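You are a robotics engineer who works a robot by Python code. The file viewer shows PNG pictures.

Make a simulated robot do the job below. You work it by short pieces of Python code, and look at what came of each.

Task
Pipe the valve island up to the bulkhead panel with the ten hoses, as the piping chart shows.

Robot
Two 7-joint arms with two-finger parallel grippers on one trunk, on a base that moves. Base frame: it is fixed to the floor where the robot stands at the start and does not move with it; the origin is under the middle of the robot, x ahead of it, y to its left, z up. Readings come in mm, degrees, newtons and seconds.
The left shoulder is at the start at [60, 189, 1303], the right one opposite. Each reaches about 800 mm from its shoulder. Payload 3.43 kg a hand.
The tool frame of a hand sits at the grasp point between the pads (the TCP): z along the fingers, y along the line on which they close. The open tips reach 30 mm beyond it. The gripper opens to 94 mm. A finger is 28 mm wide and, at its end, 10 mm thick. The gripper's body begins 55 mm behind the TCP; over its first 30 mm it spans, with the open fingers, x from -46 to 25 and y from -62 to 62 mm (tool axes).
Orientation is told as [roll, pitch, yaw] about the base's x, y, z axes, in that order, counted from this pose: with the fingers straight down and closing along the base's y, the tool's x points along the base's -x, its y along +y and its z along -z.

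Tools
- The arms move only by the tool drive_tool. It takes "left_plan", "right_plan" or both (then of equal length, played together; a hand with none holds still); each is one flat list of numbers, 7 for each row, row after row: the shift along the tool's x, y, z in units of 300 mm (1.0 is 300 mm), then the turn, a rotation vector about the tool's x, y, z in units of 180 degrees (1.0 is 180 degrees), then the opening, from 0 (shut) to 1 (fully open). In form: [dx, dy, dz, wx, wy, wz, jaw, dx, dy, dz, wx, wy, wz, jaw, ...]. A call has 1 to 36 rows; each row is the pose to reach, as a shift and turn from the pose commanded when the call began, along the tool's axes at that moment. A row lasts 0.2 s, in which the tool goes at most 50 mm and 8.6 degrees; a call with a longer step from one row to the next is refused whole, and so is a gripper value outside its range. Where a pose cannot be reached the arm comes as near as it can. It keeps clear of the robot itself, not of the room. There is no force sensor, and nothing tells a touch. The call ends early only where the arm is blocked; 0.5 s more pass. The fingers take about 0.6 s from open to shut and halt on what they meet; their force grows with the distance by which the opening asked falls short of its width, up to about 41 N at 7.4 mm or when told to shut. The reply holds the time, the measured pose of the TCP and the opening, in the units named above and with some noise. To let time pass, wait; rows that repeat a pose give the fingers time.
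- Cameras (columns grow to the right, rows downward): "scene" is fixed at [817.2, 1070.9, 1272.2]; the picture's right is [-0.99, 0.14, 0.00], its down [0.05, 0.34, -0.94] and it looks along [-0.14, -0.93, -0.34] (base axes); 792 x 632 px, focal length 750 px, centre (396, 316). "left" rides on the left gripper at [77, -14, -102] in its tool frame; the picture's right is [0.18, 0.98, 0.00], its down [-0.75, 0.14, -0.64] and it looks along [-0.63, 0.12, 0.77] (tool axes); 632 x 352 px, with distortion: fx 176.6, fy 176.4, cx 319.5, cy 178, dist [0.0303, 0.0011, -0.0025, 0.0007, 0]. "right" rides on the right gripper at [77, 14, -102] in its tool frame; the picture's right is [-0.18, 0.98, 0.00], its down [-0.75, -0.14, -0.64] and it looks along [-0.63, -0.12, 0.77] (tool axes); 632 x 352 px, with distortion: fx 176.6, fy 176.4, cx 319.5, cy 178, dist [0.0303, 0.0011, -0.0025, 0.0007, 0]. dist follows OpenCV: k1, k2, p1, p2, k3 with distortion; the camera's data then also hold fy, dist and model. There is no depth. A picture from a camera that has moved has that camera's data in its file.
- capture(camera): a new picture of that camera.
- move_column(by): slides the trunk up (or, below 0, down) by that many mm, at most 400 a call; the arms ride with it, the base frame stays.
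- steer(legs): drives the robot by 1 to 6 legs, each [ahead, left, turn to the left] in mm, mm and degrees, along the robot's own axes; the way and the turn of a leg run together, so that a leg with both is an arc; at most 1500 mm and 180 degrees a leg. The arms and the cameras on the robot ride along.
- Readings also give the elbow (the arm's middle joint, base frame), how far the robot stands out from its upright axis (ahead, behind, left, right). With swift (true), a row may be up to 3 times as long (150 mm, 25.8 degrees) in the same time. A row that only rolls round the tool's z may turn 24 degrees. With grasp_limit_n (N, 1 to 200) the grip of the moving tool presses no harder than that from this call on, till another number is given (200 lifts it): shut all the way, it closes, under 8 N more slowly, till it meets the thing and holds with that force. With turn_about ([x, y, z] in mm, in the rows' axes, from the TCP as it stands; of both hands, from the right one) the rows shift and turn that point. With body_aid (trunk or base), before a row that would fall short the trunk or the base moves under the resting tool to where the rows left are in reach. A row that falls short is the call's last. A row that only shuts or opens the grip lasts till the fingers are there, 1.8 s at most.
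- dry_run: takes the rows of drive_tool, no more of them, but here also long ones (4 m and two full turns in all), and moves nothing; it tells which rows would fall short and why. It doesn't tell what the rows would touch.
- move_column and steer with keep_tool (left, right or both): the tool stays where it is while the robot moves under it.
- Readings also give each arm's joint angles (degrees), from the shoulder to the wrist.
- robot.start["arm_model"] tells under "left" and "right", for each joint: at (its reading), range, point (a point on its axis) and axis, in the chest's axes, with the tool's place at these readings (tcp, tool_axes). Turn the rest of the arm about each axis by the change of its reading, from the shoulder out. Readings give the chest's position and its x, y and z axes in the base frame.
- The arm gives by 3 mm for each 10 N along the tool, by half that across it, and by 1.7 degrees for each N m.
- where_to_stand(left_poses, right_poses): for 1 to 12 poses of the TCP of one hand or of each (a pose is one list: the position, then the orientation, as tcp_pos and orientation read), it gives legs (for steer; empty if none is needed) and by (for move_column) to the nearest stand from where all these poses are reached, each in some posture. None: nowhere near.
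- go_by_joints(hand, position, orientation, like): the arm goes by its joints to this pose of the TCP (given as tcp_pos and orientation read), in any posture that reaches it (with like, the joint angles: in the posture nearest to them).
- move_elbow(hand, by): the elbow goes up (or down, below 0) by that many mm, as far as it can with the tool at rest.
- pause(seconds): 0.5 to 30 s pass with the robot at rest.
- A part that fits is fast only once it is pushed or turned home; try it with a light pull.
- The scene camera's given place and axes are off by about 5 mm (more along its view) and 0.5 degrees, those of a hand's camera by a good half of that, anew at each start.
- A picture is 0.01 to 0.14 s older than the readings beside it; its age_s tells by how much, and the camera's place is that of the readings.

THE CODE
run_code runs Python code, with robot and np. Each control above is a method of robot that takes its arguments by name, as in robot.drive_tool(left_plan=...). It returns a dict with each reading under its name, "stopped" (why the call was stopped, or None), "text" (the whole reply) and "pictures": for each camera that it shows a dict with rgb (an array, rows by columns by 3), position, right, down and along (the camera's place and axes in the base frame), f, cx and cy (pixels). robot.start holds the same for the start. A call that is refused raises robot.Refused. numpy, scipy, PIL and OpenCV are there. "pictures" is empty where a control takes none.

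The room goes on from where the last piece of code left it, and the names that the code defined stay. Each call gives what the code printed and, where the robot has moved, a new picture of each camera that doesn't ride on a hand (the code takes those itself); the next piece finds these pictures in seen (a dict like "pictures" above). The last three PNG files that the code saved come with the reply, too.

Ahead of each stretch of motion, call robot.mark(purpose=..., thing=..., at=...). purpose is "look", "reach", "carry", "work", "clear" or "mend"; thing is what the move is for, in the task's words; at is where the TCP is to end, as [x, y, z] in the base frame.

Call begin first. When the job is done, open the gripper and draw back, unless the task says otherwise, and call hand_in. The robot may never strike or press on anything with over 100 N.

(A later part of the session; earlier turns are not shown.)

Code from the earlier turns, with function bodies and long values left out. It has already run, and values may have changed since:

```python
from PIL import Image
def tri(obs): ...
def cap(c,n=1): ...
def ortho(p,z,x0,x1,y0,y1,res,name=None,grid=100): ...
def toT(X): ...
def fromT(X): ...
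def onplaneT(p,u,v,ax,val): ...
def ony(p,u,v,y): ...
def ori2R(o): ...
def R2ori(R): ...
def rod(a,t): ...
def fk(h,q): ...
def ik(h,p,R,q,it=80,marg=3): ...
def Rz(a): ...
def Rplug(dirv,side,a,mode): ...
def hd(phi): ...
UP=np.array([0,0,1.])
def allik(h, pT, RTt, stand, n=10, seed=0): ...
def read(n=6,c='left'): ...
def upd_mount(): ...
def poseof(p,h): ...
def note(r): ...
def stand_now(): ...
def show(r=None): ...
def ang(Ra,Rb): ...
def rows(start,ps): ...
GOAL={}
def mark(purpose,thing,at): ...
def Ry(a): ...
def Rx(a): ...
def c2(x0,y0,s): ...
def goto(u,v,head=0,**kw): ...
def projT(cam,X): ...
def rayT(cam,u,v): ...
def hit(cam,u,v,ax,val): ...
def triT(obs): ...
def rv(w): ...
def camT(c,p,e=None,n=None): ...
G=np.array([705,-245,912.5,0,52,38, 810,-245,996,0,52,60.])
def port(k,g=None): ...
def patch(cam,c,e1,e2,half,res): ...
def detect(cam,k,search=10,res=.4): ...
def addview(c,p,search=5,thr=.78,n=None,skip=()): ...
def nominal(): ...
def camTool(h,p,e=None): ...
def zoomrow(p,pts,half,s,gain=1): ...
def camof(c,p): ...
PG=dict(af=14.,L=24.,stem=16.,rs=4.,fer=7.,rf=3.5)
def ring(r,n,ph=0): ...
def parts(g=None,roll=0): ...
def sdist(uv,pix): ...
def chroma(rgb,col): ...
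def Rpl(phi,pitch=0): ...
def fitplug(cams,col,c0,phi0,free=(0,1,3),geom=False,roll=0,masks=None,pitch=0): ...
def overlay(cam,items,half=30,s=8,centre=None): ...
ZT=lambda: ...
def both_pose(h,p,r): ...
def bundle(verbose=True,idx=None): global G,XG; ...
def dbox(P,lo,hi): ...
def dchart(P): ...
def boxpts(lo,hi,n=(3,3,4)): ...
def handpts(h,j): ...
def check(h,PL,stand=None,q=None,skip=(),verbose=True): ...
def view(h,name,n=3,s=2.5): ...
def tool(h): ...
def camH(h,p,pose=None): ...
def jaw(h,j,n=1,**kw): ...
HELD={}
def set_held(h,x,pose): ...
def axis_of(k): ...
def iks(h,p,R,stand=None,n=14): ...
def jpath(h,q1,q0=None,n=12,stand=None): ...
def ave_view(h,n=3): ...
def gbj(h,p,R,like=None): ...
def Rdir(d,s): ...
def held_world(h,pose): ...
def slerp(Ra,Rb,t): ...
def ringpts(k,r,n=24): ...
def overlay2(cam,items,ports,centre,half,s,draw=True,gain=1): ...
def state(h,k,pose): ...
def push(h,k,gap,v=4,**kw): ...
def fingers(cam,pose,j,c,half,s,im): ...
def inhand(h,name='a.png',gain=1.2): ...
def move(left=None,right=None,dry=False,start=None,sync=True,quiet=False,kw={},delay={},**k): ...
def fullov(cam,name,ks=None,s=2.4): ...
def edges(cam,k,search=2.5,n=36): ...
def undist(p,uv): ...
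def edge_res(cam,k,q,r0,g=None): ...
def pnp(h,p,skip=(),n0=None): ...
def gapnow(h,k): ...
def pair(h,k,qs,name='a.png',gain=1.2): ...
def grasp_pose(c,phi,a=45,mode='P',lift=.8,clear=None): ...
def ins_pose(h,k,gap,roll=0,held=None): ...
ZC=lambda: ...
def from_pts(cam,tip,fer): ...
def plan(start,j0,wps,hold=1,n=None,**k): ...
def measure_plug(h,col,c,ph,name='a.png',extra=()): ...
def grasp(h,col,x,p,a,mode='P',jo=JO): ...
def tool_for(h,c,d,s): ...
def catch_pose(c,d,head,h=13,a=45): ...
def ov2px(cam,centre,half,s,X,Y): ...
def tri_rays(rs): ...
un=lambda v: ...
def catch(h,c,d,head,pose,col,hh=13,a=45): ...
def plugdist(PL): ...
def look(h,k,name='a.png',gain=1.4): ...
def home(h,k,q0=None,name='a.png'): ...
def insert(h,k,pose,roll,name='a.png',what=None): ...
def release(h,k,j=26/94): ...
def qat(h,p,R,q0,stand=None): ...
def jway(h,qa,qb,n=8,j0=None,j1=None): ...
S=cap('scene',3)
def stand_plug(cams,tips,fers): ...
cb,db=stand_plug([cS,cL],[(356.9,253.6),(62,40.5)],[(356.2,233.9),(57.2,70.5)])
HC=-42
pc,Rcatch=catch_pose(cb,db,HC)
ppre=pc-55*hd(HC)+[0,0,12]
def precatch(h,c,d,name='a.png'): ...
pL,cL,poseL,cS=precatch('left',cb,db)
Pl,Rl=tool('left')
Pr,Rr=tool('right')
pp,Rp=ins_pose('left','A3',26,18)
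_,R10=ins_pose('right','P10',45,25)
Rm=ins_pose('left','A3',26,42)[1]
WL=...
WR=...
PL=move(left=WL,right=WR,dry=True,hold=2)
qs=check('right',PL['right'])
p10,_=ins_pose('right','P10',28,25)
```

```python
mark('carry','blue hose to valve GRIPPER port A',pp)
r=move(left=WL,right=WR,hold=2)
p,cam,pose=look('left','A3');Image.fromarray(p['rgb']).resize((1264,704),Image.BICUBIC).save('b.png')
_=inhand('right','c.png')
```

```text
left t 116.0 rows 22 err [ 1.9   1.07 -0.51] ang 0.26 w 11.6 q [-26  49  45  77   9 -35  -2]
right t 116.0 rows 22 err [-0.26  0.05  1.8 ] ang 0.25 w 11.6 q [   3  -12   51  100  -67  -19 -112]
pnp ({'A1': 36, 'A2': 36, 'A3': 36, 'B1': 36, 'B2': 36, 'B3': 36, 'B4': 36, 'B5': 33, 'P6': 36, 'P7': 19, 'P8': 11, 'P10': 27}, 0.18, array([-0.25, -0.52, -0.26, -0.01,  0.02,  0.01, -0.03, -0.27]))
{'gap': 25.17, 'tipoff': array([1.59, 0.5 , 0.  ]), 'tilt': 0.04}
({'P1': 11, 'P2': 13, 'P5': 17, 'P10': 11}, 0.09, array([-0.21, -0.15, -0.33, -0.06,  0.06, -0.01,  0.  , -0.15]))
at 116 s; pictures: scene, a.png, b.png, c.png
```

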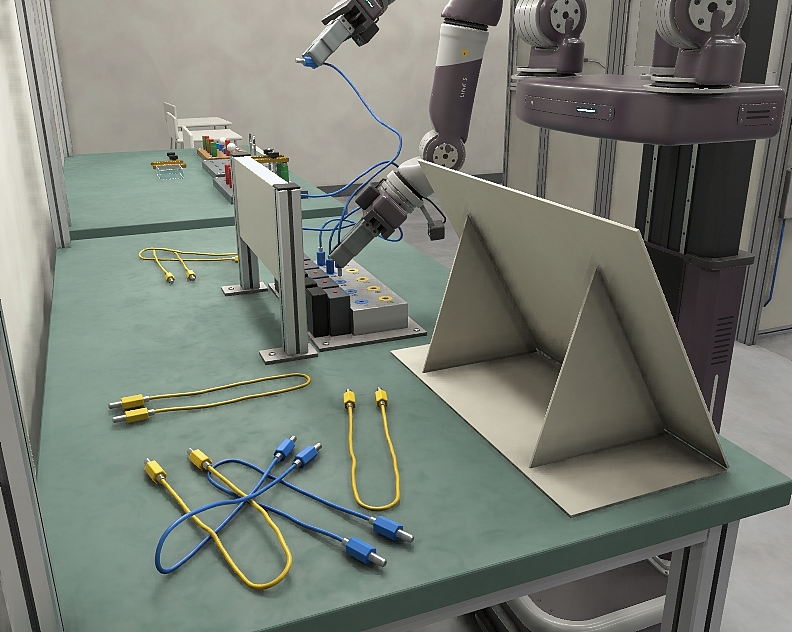

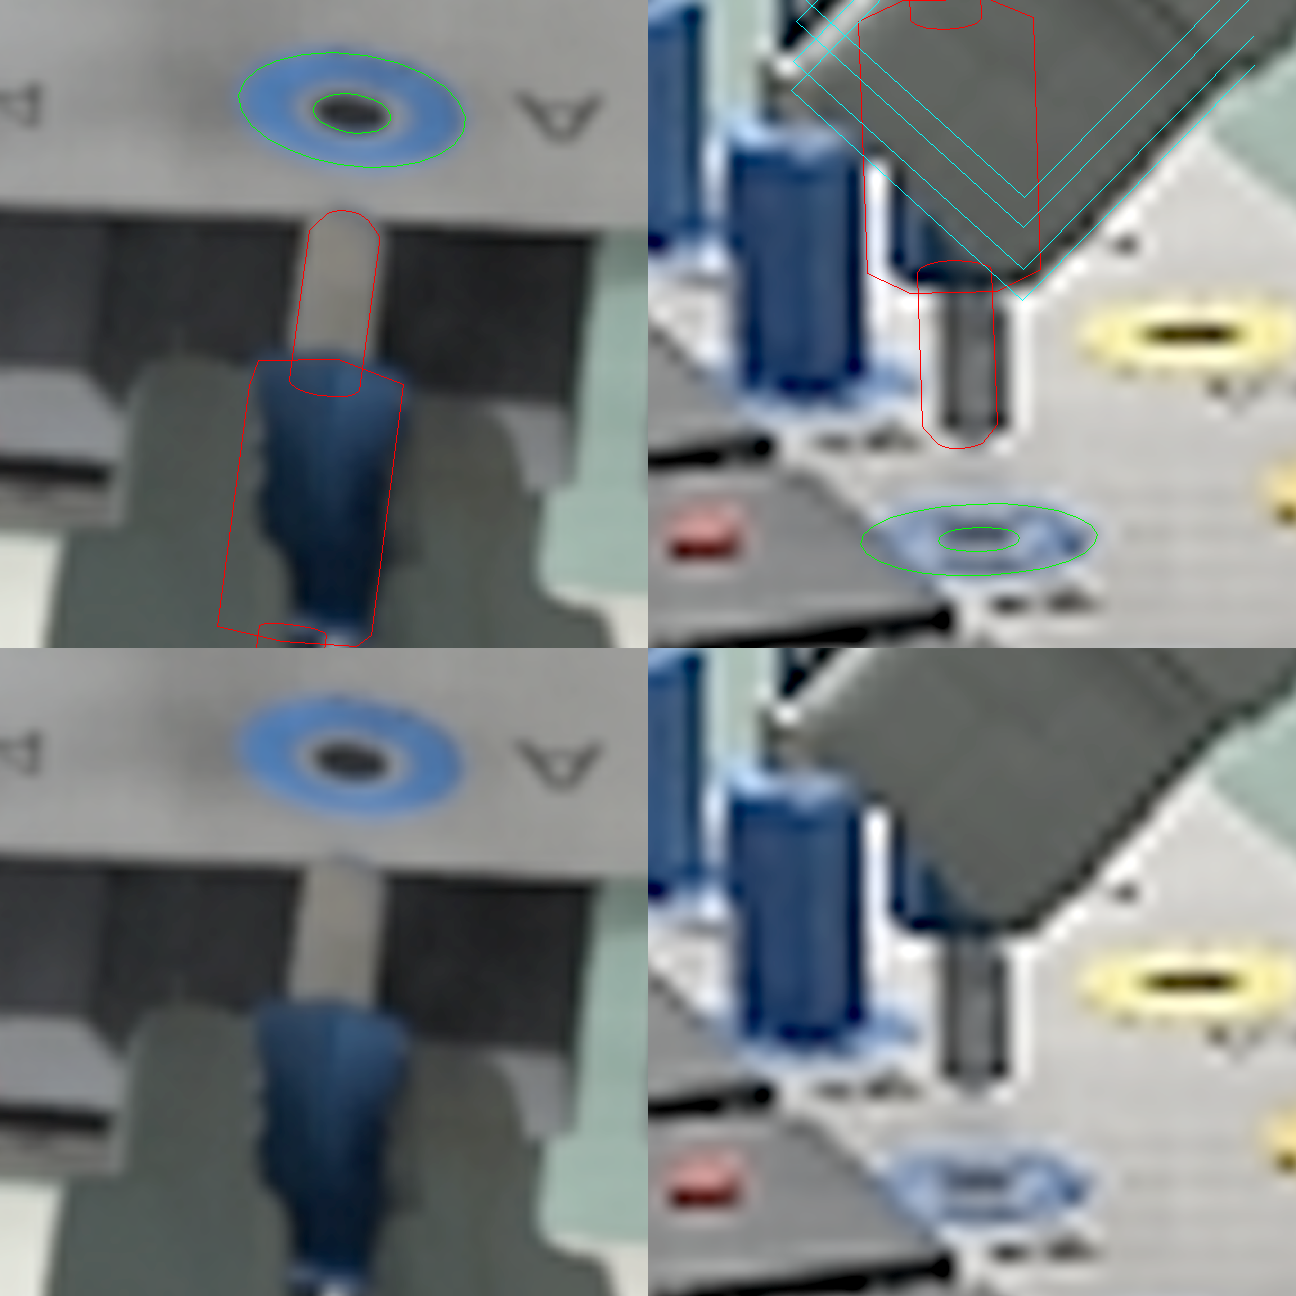

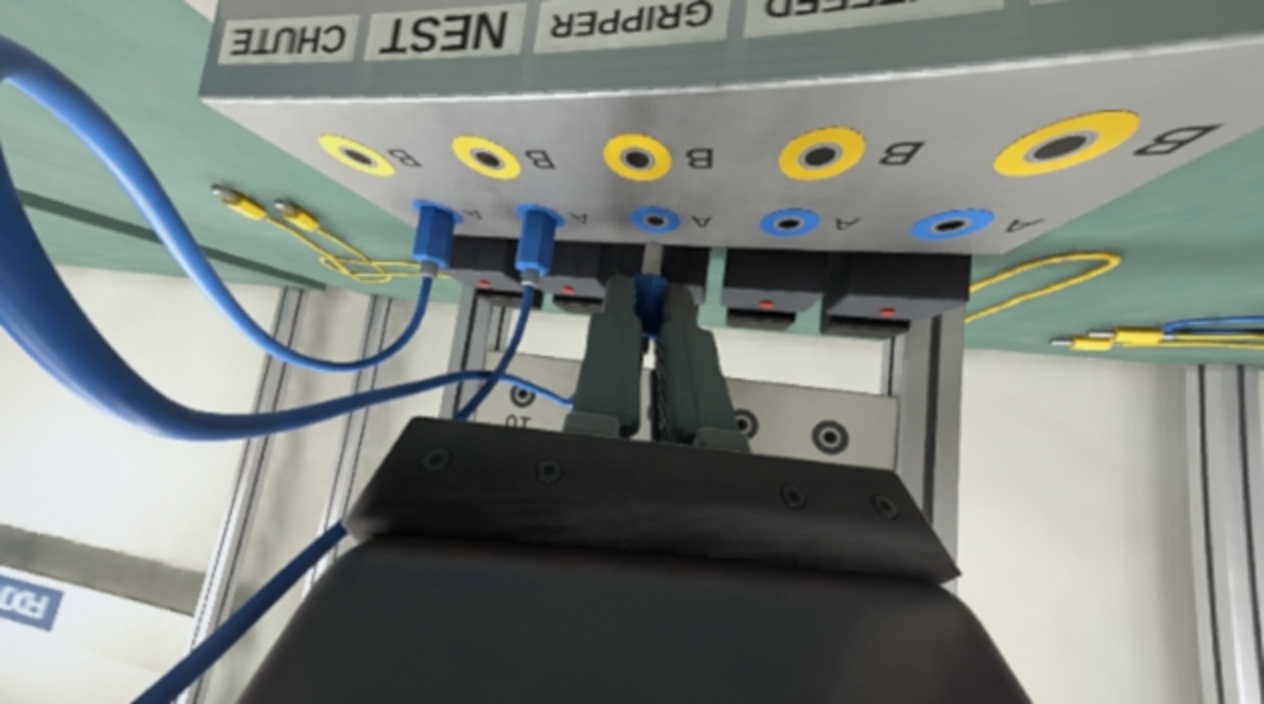

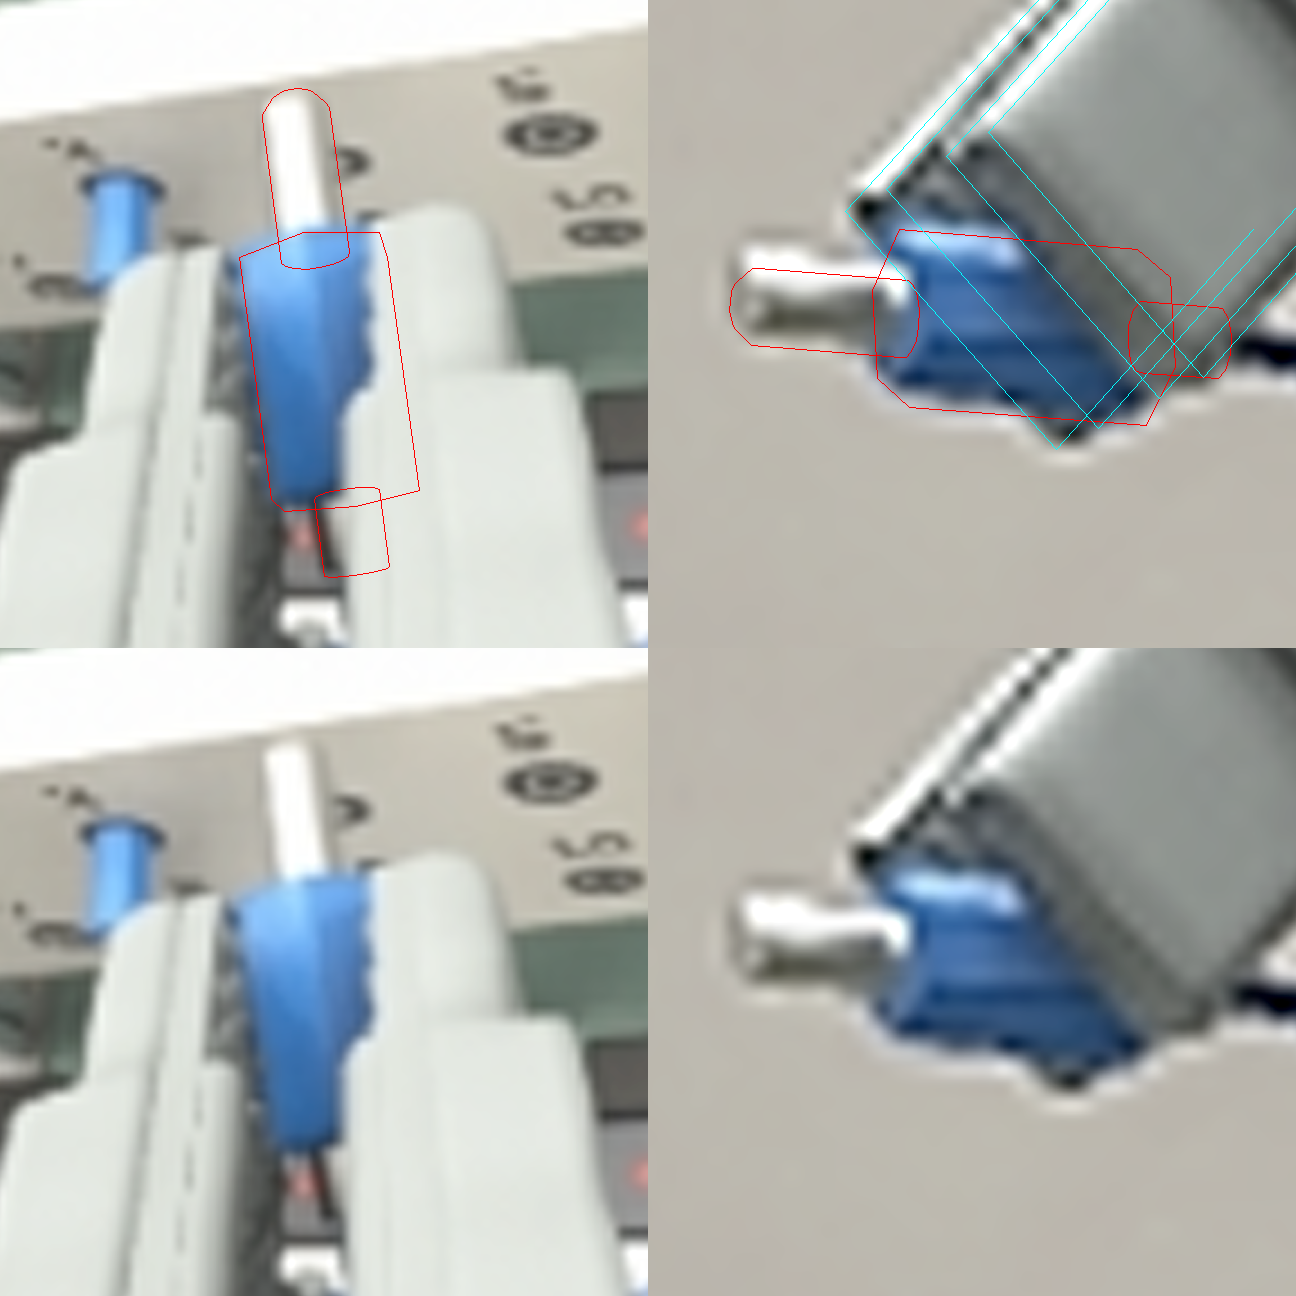

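```python
def adj(h,ds=0,dy=0,dd=0,rot=0):
    H=HELD[h];d=H['d'];s=np.array([d[2],0,-d[0]])*np.sign(d[0]);H['c']=H['c']+s*ds+d*dd+np.array([0,dy,0]);H['d']=un(d+s*np.tan(np.radians(rot)))
adj('left',1.4,0,0);adj('right',.5,-.2)
print(state('left','A3',pose))
print(insert('left','A3',pose,18,what='blue hose plug into valve GRIPPER port A'))
```

```text
{'gap': 25.17, 'tipoff': array([0.26, 0.93, 0.  ]), 'tilt': 0.04}
   cmd gap 9.0 {'gap': 11.11, 'tipoff': array([0.11, 0.01, 0.  ]), 'tilt': 0.13} rings 10 0.21 reading 11.38
   cmd gap -6.5 {'gap': 0.16, 'tipoff': array([ 0.11, -0.04,  0.  ]), 'tilt': 0.5} rings 8 0.23 reading 0.31
   cmd gap 4.66 {'gap': 2.62, 'tipoff': array([-0.02, -0.01,  0.  ]), 'tilt': 0.39} rings 9 0.23 reading 3.29
pulled: moved 2.46 t 120.1
False
at 120 s; pictures: scene, a.png
```

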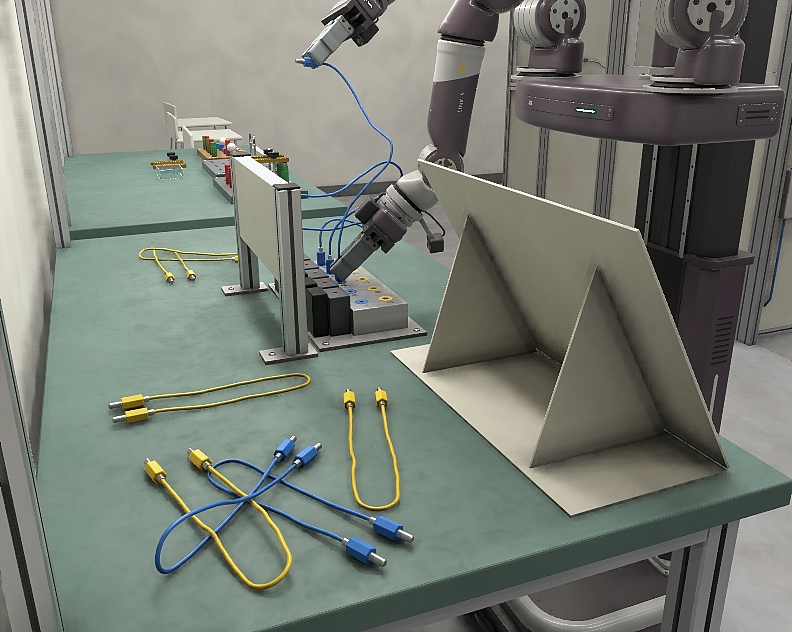

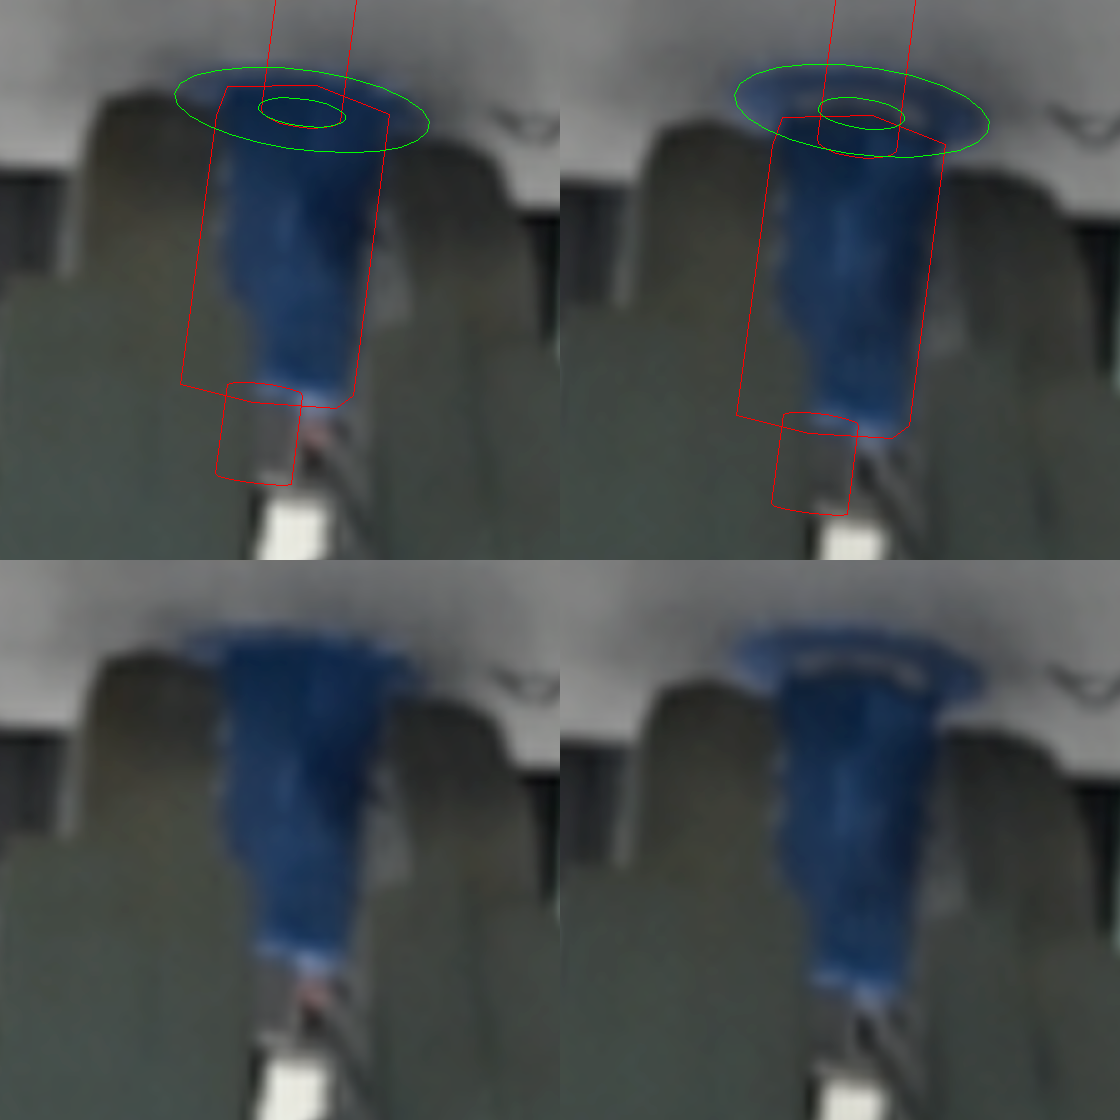

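```python
def home(h,k,q0=None,name='a.png',depth=-8.5):
    r=push(h,k,depth,quiet=True,hold=2);q1=gapnow(h,k);g=state(h,k,q1[2])['gap']
    if g>1.0 or r['stopped']: print('NOT HOME');pair(h,k,(q1,),name);return False
    r=push(h,k,g+4.5,quiet=True,hold=2);q2=gapnow(h,k);g2=state(h,k,q2[2])['gap']
    pair(h,k,(q1,q2),name);print('pulled: moved',round(g2-g,2),'t',r['clock']);return g2-g<.8
mark('mend','blue hose plug into valve GRIPPER port A',ins_pose('left','A3',0,18)[0])
print(home('left','A3',depth=-9))
```

```text
cmd gap -9.0 {'gap': 0.19, 'tipoff': array([ 0.16, -0.01,  0.  ]), 'tilt': 0.65} rings 9 0.22 reading 0.38
   cmd gap 4.69 {'gap': 3.0, 'tipoff': array([0.05, 0.01, 0.  ]), 'tilt': 0.34} rings 9 0.23 reading 3.19
pulled: moved 2.81 t 122.7
False
at 123 s; pictures: scene, a.png
```

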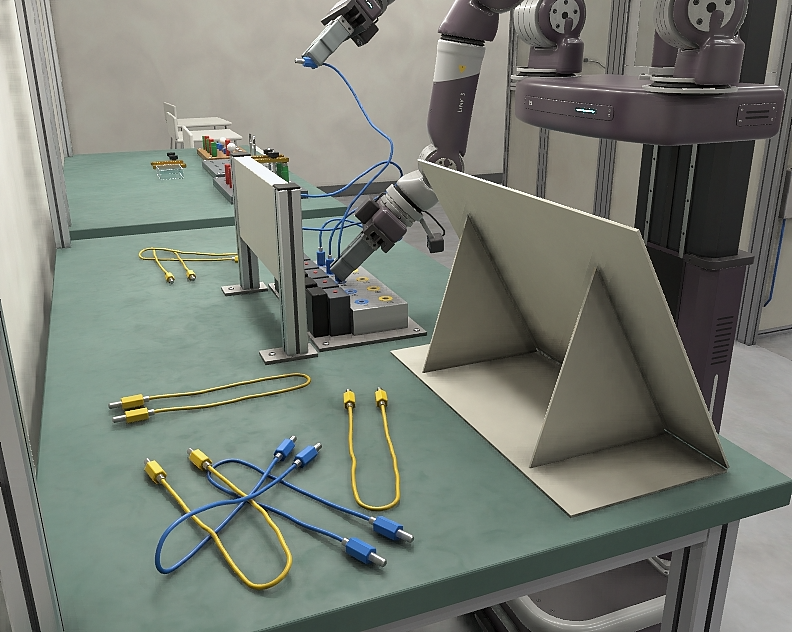

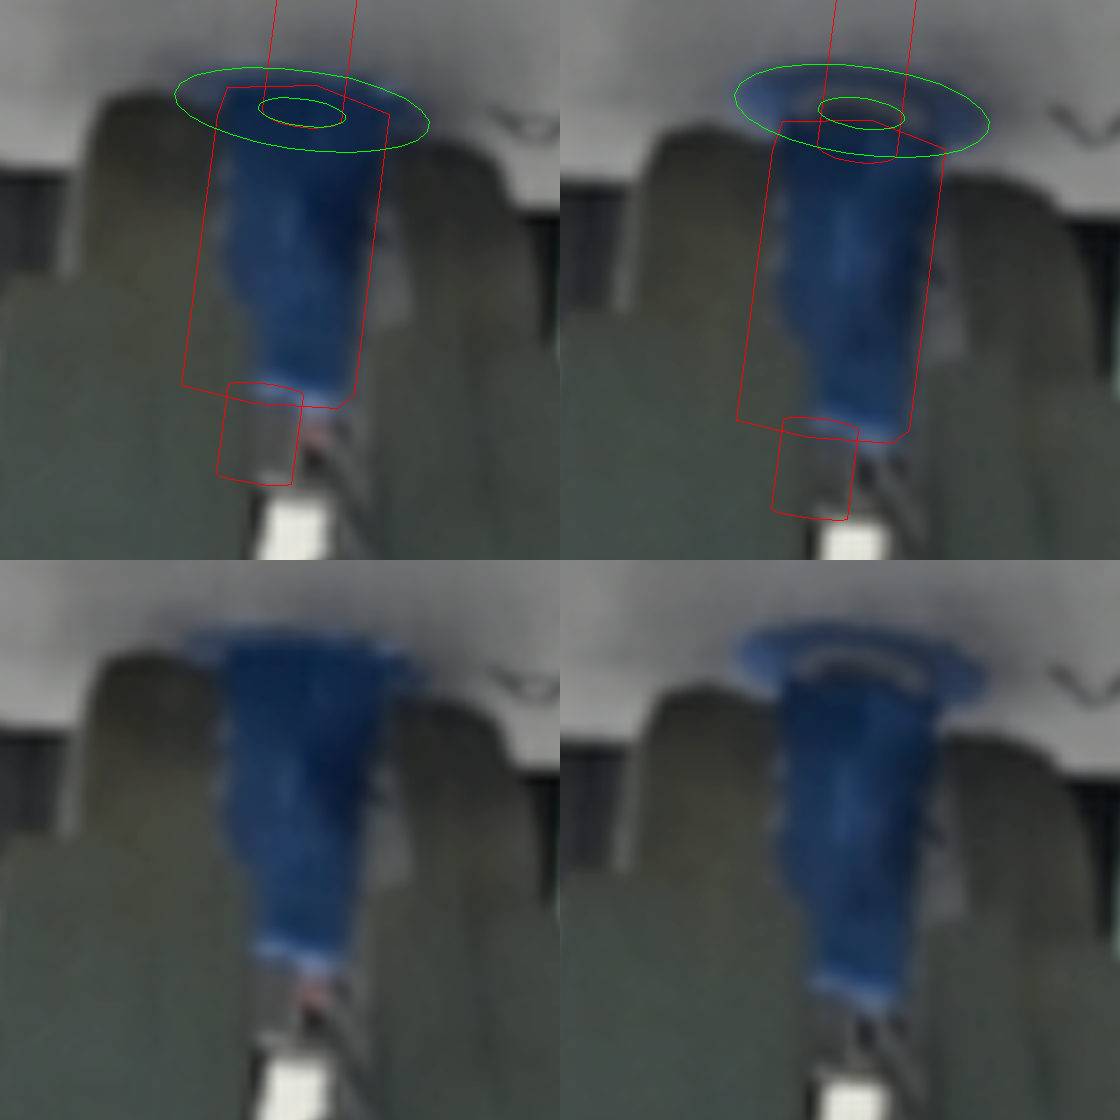

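```python
h,k='left','A3'
r=push(h,k,-6.5,quiet=True,hold=2);q1=gapnow(h,k);g=state(h,k,q1[2])['gap']
P,R=q1[2];X=P+handpts(h,11.6/94)['fing'][0]@R.T;print('lowest finger point above the ring plane',X[:,2].min()-G[2])
S=cap('scene',4);cS=camT('scene',S)
r=push(h,k,g+3.1,quiet=True,hold=2);q2=gapnow(h,k);print('moved',state(h,k,q2[2])['gap']-g)
pair(h,k,(q1,q2))
ctr=port(k)+[0,0,8];it=[held_world(h,q1[2])]
Image.fromarray(np.hstack([fingers(cS,q1[2],11.6/94,ctr,16,20,overlay2(cS,it,[k],ctr,16,20,True,1.4)),overlay2(cS,it,[k],ctr,16,20,False,1.4)])).save('b.png')
```

```text
cmd gap -6.5 {'gap': 0.31, 'tipoff': array([ 0.13, -0.06,  0.  ]), 'tilt': 0.57} rings 9 0.26 reading 0.69
lowest finger point above the ring plane 1.8568314397117547
   cmd gap 3.41 {'gap': 0.32, 'tipoff': array([-0.05, -0.01,  0.  ]), 'tilt': 0.35} rings 8 0.25 reading 0.62
moved 0.010000000000000009
at 125 s; pictures: scene, a.png, b.png
```

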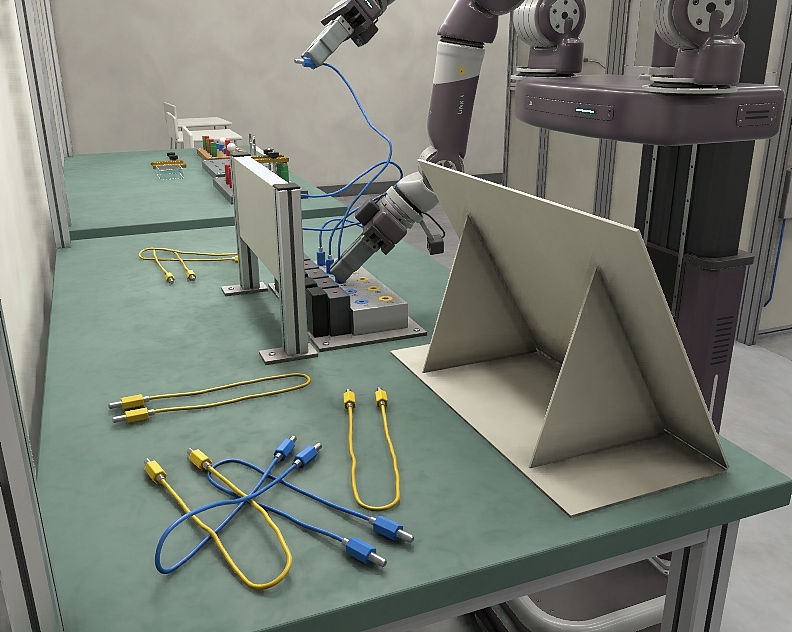

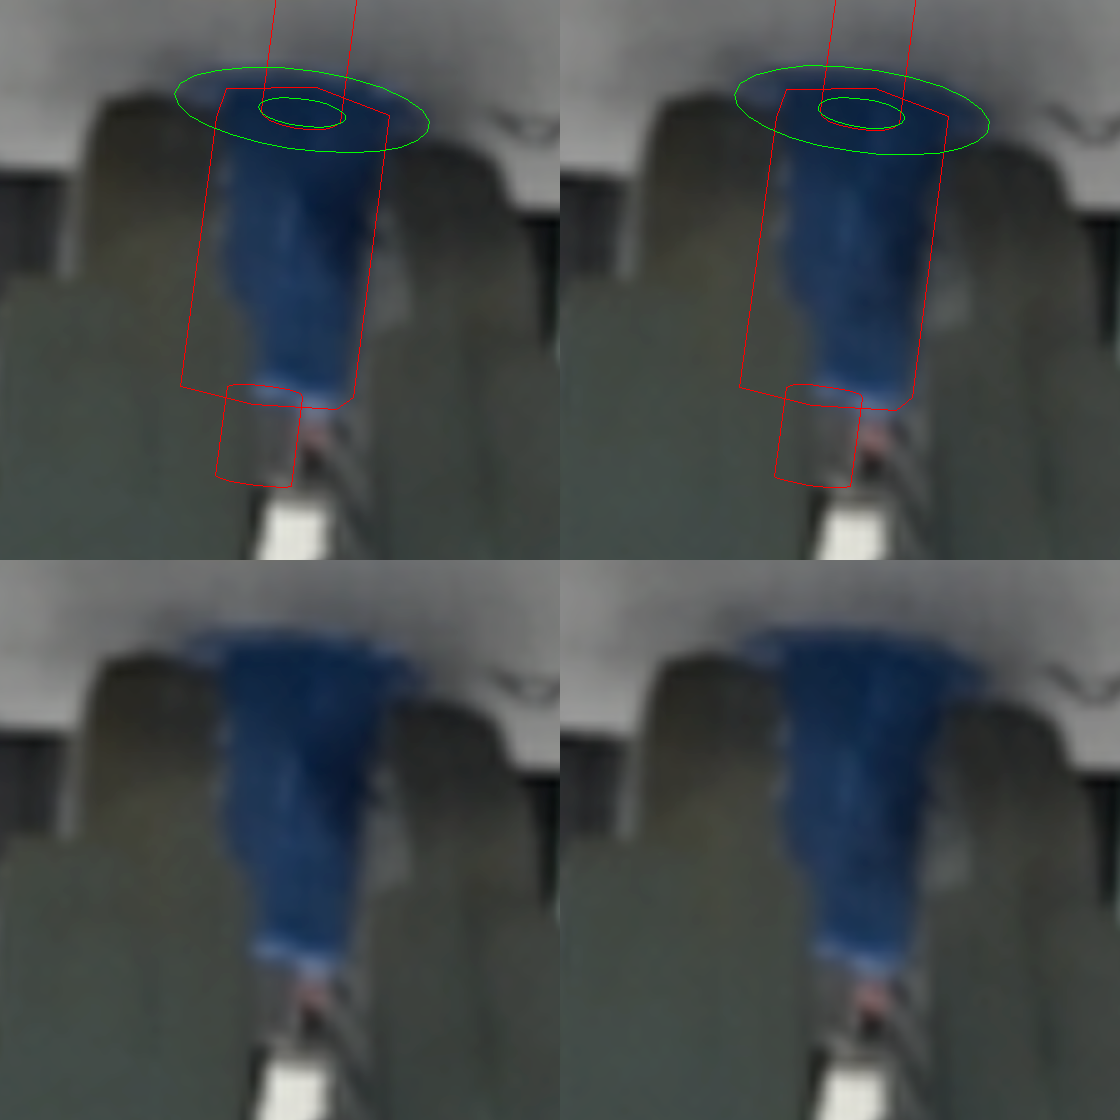

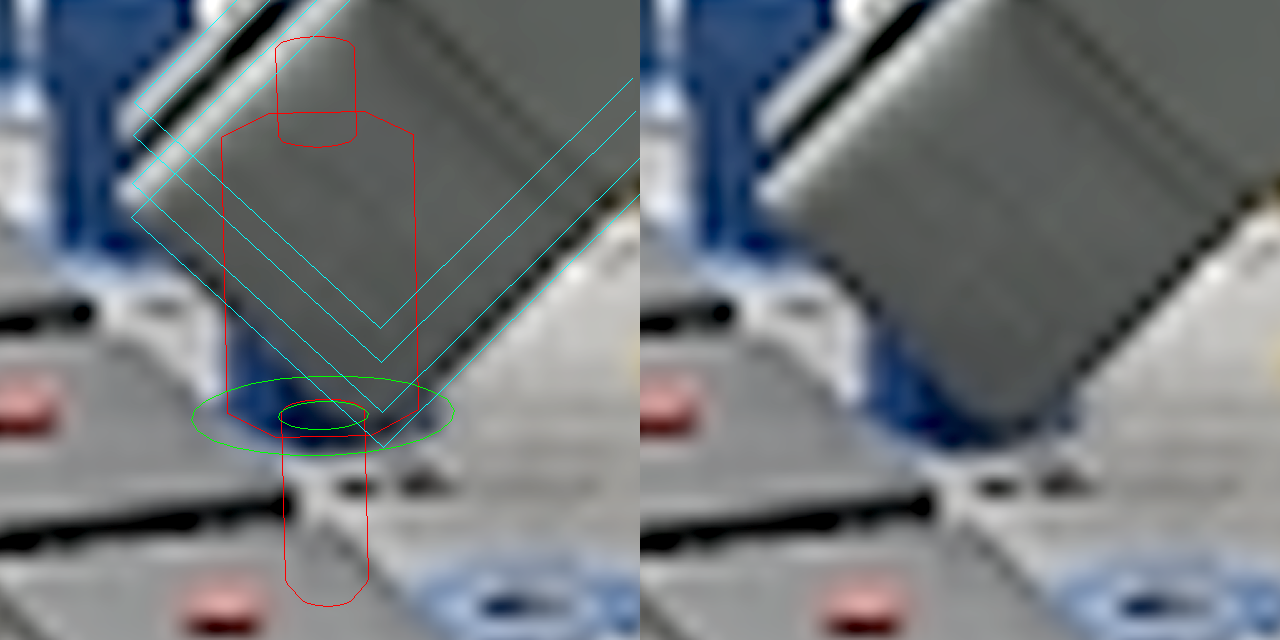

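```python
def home(h,k,q0=None,name='a.png',depth=-7):
    r=push(h,k,depth,quiet=True,hold=2);q1=gapnow(h,k);g=state(h,k,q1[2])['gap']
    if g>1.1 or r['stopped']: print('NOT HOME');pair(h,k,(q1,),name);return False
    r=push(h,k,g+3.0,quiet=True,hold=2);q2=gapnow(h,k);g2=state(h,k,q2[2])['gap']
    pair(h,k,(q1,q2),name);print('pulled: moved',round(g2-g,2),'t',r['clock']);return g2-g<.5
Pl,Rl=GOAL['left'];Pl=Pl-[0,0,4];Pr,Rr=tool('right')
WL=[(Pl-55*hd(-18)+[0,0,24],Rl,26/94,30),(np.array([560,-175,1000.]),Rl,40/94)]
pp,Rp=ins_pose('right','P10',28,25)
WR=[(pp+[-40,-45,130],Rp,0,35),(pp+[-20,-25,40],Rp,0,30),(pp+[-14,0,0],Rp,0,20),(pp,Rp,0,12)]
PL=move(left=WL,right=WR,dry=True,sync=False,delay={'right':3},hold=2);print(check('left',PL['left'])[-1]);print(check('right',PL['right']+[(*ins_pose('right','P10',0,25),0)]).round()[::3])
if PL['ok']:
    mark('clear','blue hose plug in valve GRIPPER port A',WL[-1][0]);release('left','A3')
    mark('carry','blue hose to bulkhead port 10',pp)
    r=move(left=WL,right=WR,sync=False,delay={'right':3},hold=2)
    p=ave_view('right');cam,pose,info=pnp('right',p);print(info,state('right','P10',pose));pair('right','P10',((p,cam,pose),));fullov(cam,'b.png',s=2)
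    pL=ave_view('left');Image.fromarray(pL['rgb']).resize((1264,704),Image.BICUBIC).rotate(180).save('c.png')
```

```text
18 rows: every row is in reach
left ik worst 0.3 end q [-24  28  61 104   5 -58   2] near: [(('fing', 'block'), 4, 0), (('fing', 'sol'), 6, 0)]
[-24.37  27.98  61.33 104.07   5.13 -58.25   1.74]
right ik worst 0.1 end q [   0   38   64   51  -41  -27 -124] near: [(('fing', 'panel'), 1, 18), (('fing', 'postR'), 18, 18)]
[[   3.  -13.   52.   99.  -67.  -19. -113.]
 [   4.  -12.   53.   98.  -66.  -20. -113.]
 [   7.   -0.   63.   86.  -56.  -27. -116.]
 [   6.   14.   70.   71.  -46.  -30. -123.]
 [   1.   27.   73.   59.  -38.  -31. -129.]
 [   0.   32.   70.   55.  -37.  -30. -128.]
 [   0.   38.   64.   51.  -41.  -27. -124.]]
left released 26.7 None
left t 130.5 rows 18 err [ 2.4  -1.77  0.88] ang 0.5 w 39.1 q [-25  28  61 104   5 -57   2]
right t 130.5 rows 18 err [-0.07  0.02 -0.5 ] ang 0.37 w 11.6 q [   0   32   68   57  -36  -30 -130]
({'A1': 17, 'P1': 29, 'P2': 21, 'P4': 36, 'P5': 36, 'P6': 19, 'P7': 22, 'P8': 29, 'P10': 36}, 0.14, array([-0.41, -1.28,  0.49,  0.04,  0.07, -0.03,  0.06, -0.08])) {'gap': 28.62, 'tipoff': array([ 0.01, -1.33, -0.12]), 'tilt': 0.11}
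at 131 s; pictures: scene, a.png, b.png, c.png
```

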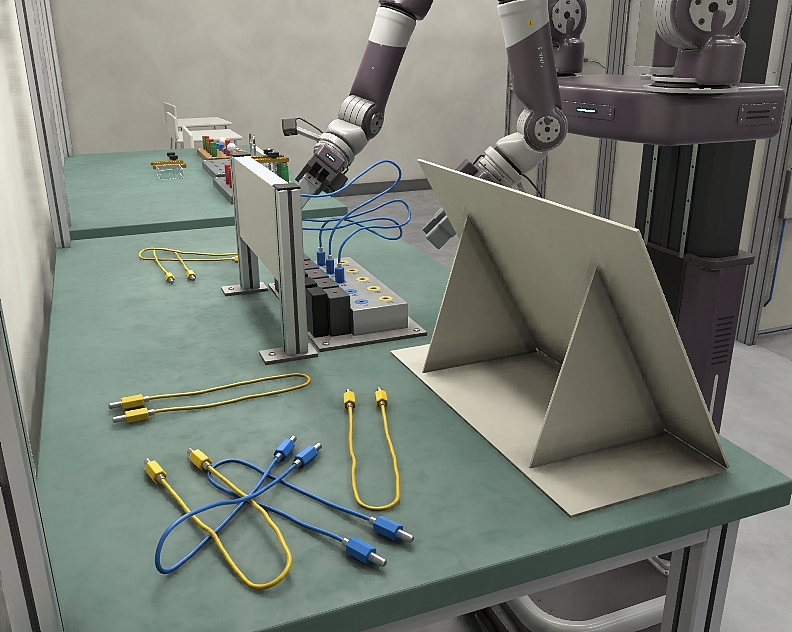

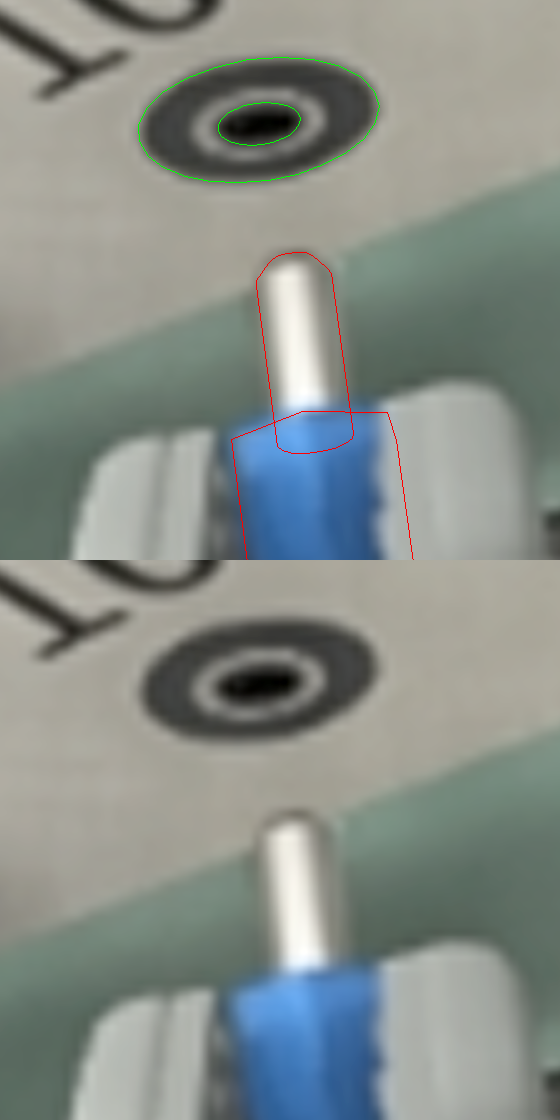

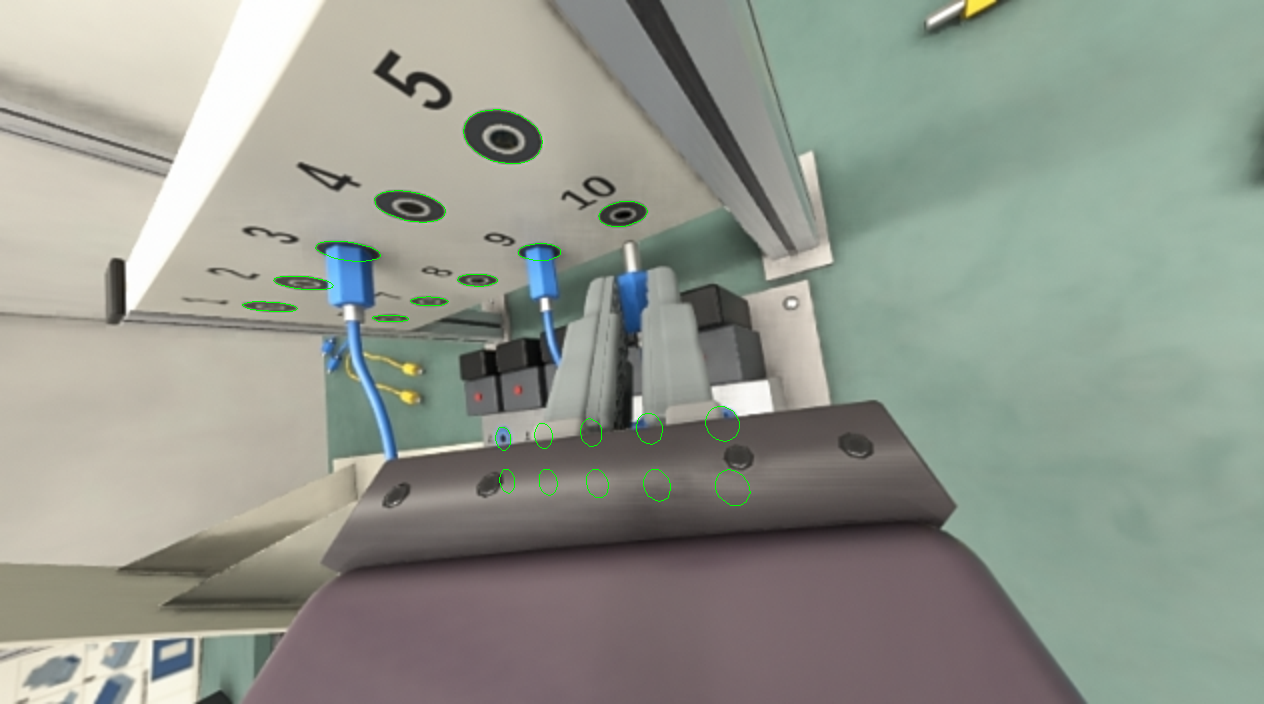

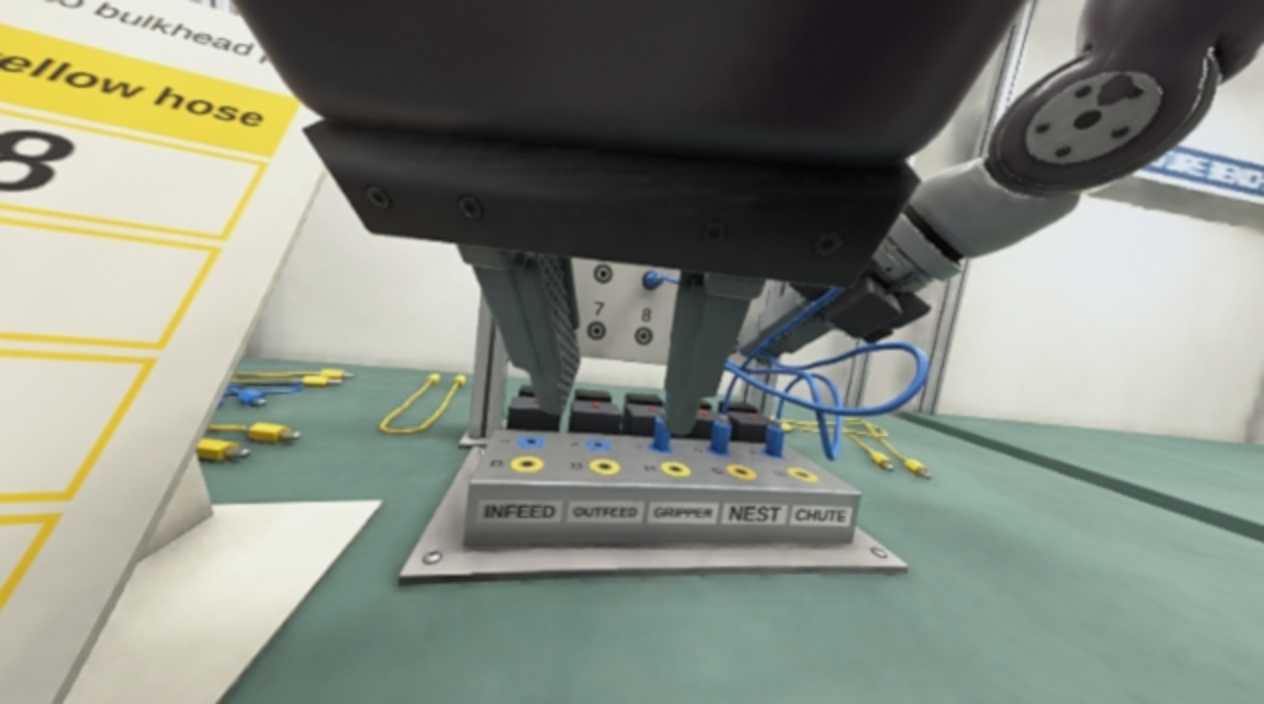

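```python
def seated(cam,ks,name='b.png',half=24,s=10,gain=1.2):
    ims=[[],[]]
    for k in ks:
        d=axis_of(k);c=port(k)-d*PG['L']/2;it=[(c,Rdir(d,UP if k[0]=='P' else hd(0)))]
        for i,dr in enumerate((True,False)): ims[i].append(overlay2(cam,it,[k],c-d*3,half,s,dr,gain))
    Image.fromarray(np.vstack([np.hstack(r) for r in ims])).save(name)
seated(cam,['P3','P9'],'b.png',32,9)
adj('right',0,.3)
print(insert('right','P10',pose,25,what='blue hose plug into bulkhead port 10'))
```

```text
cmd gap 9.0 {'gap': 10.72, 'tipoff': array([ 0.  , -0.21, -0.3 ]), 'tilt': 0.05} rings 6 0.16 reading 10.1
   cmd gap -7.0 {'gap': 0.7, 'tipoff': array([ 0.  , -0.48, -0.08]), 'tilt': 0.82} rings 6 0.13 reading 0.61
   cmd gap 3.7 {'gap': 0.71, 'tipoff': array([ 0.  , -0.2 , -0.18]), 'tilt': 0.06} rings 6 0.17 reading 0.19
pulled: moved 0.01 t 135.1
True
at 135 s; pictures: scene, b.png, a.png
```

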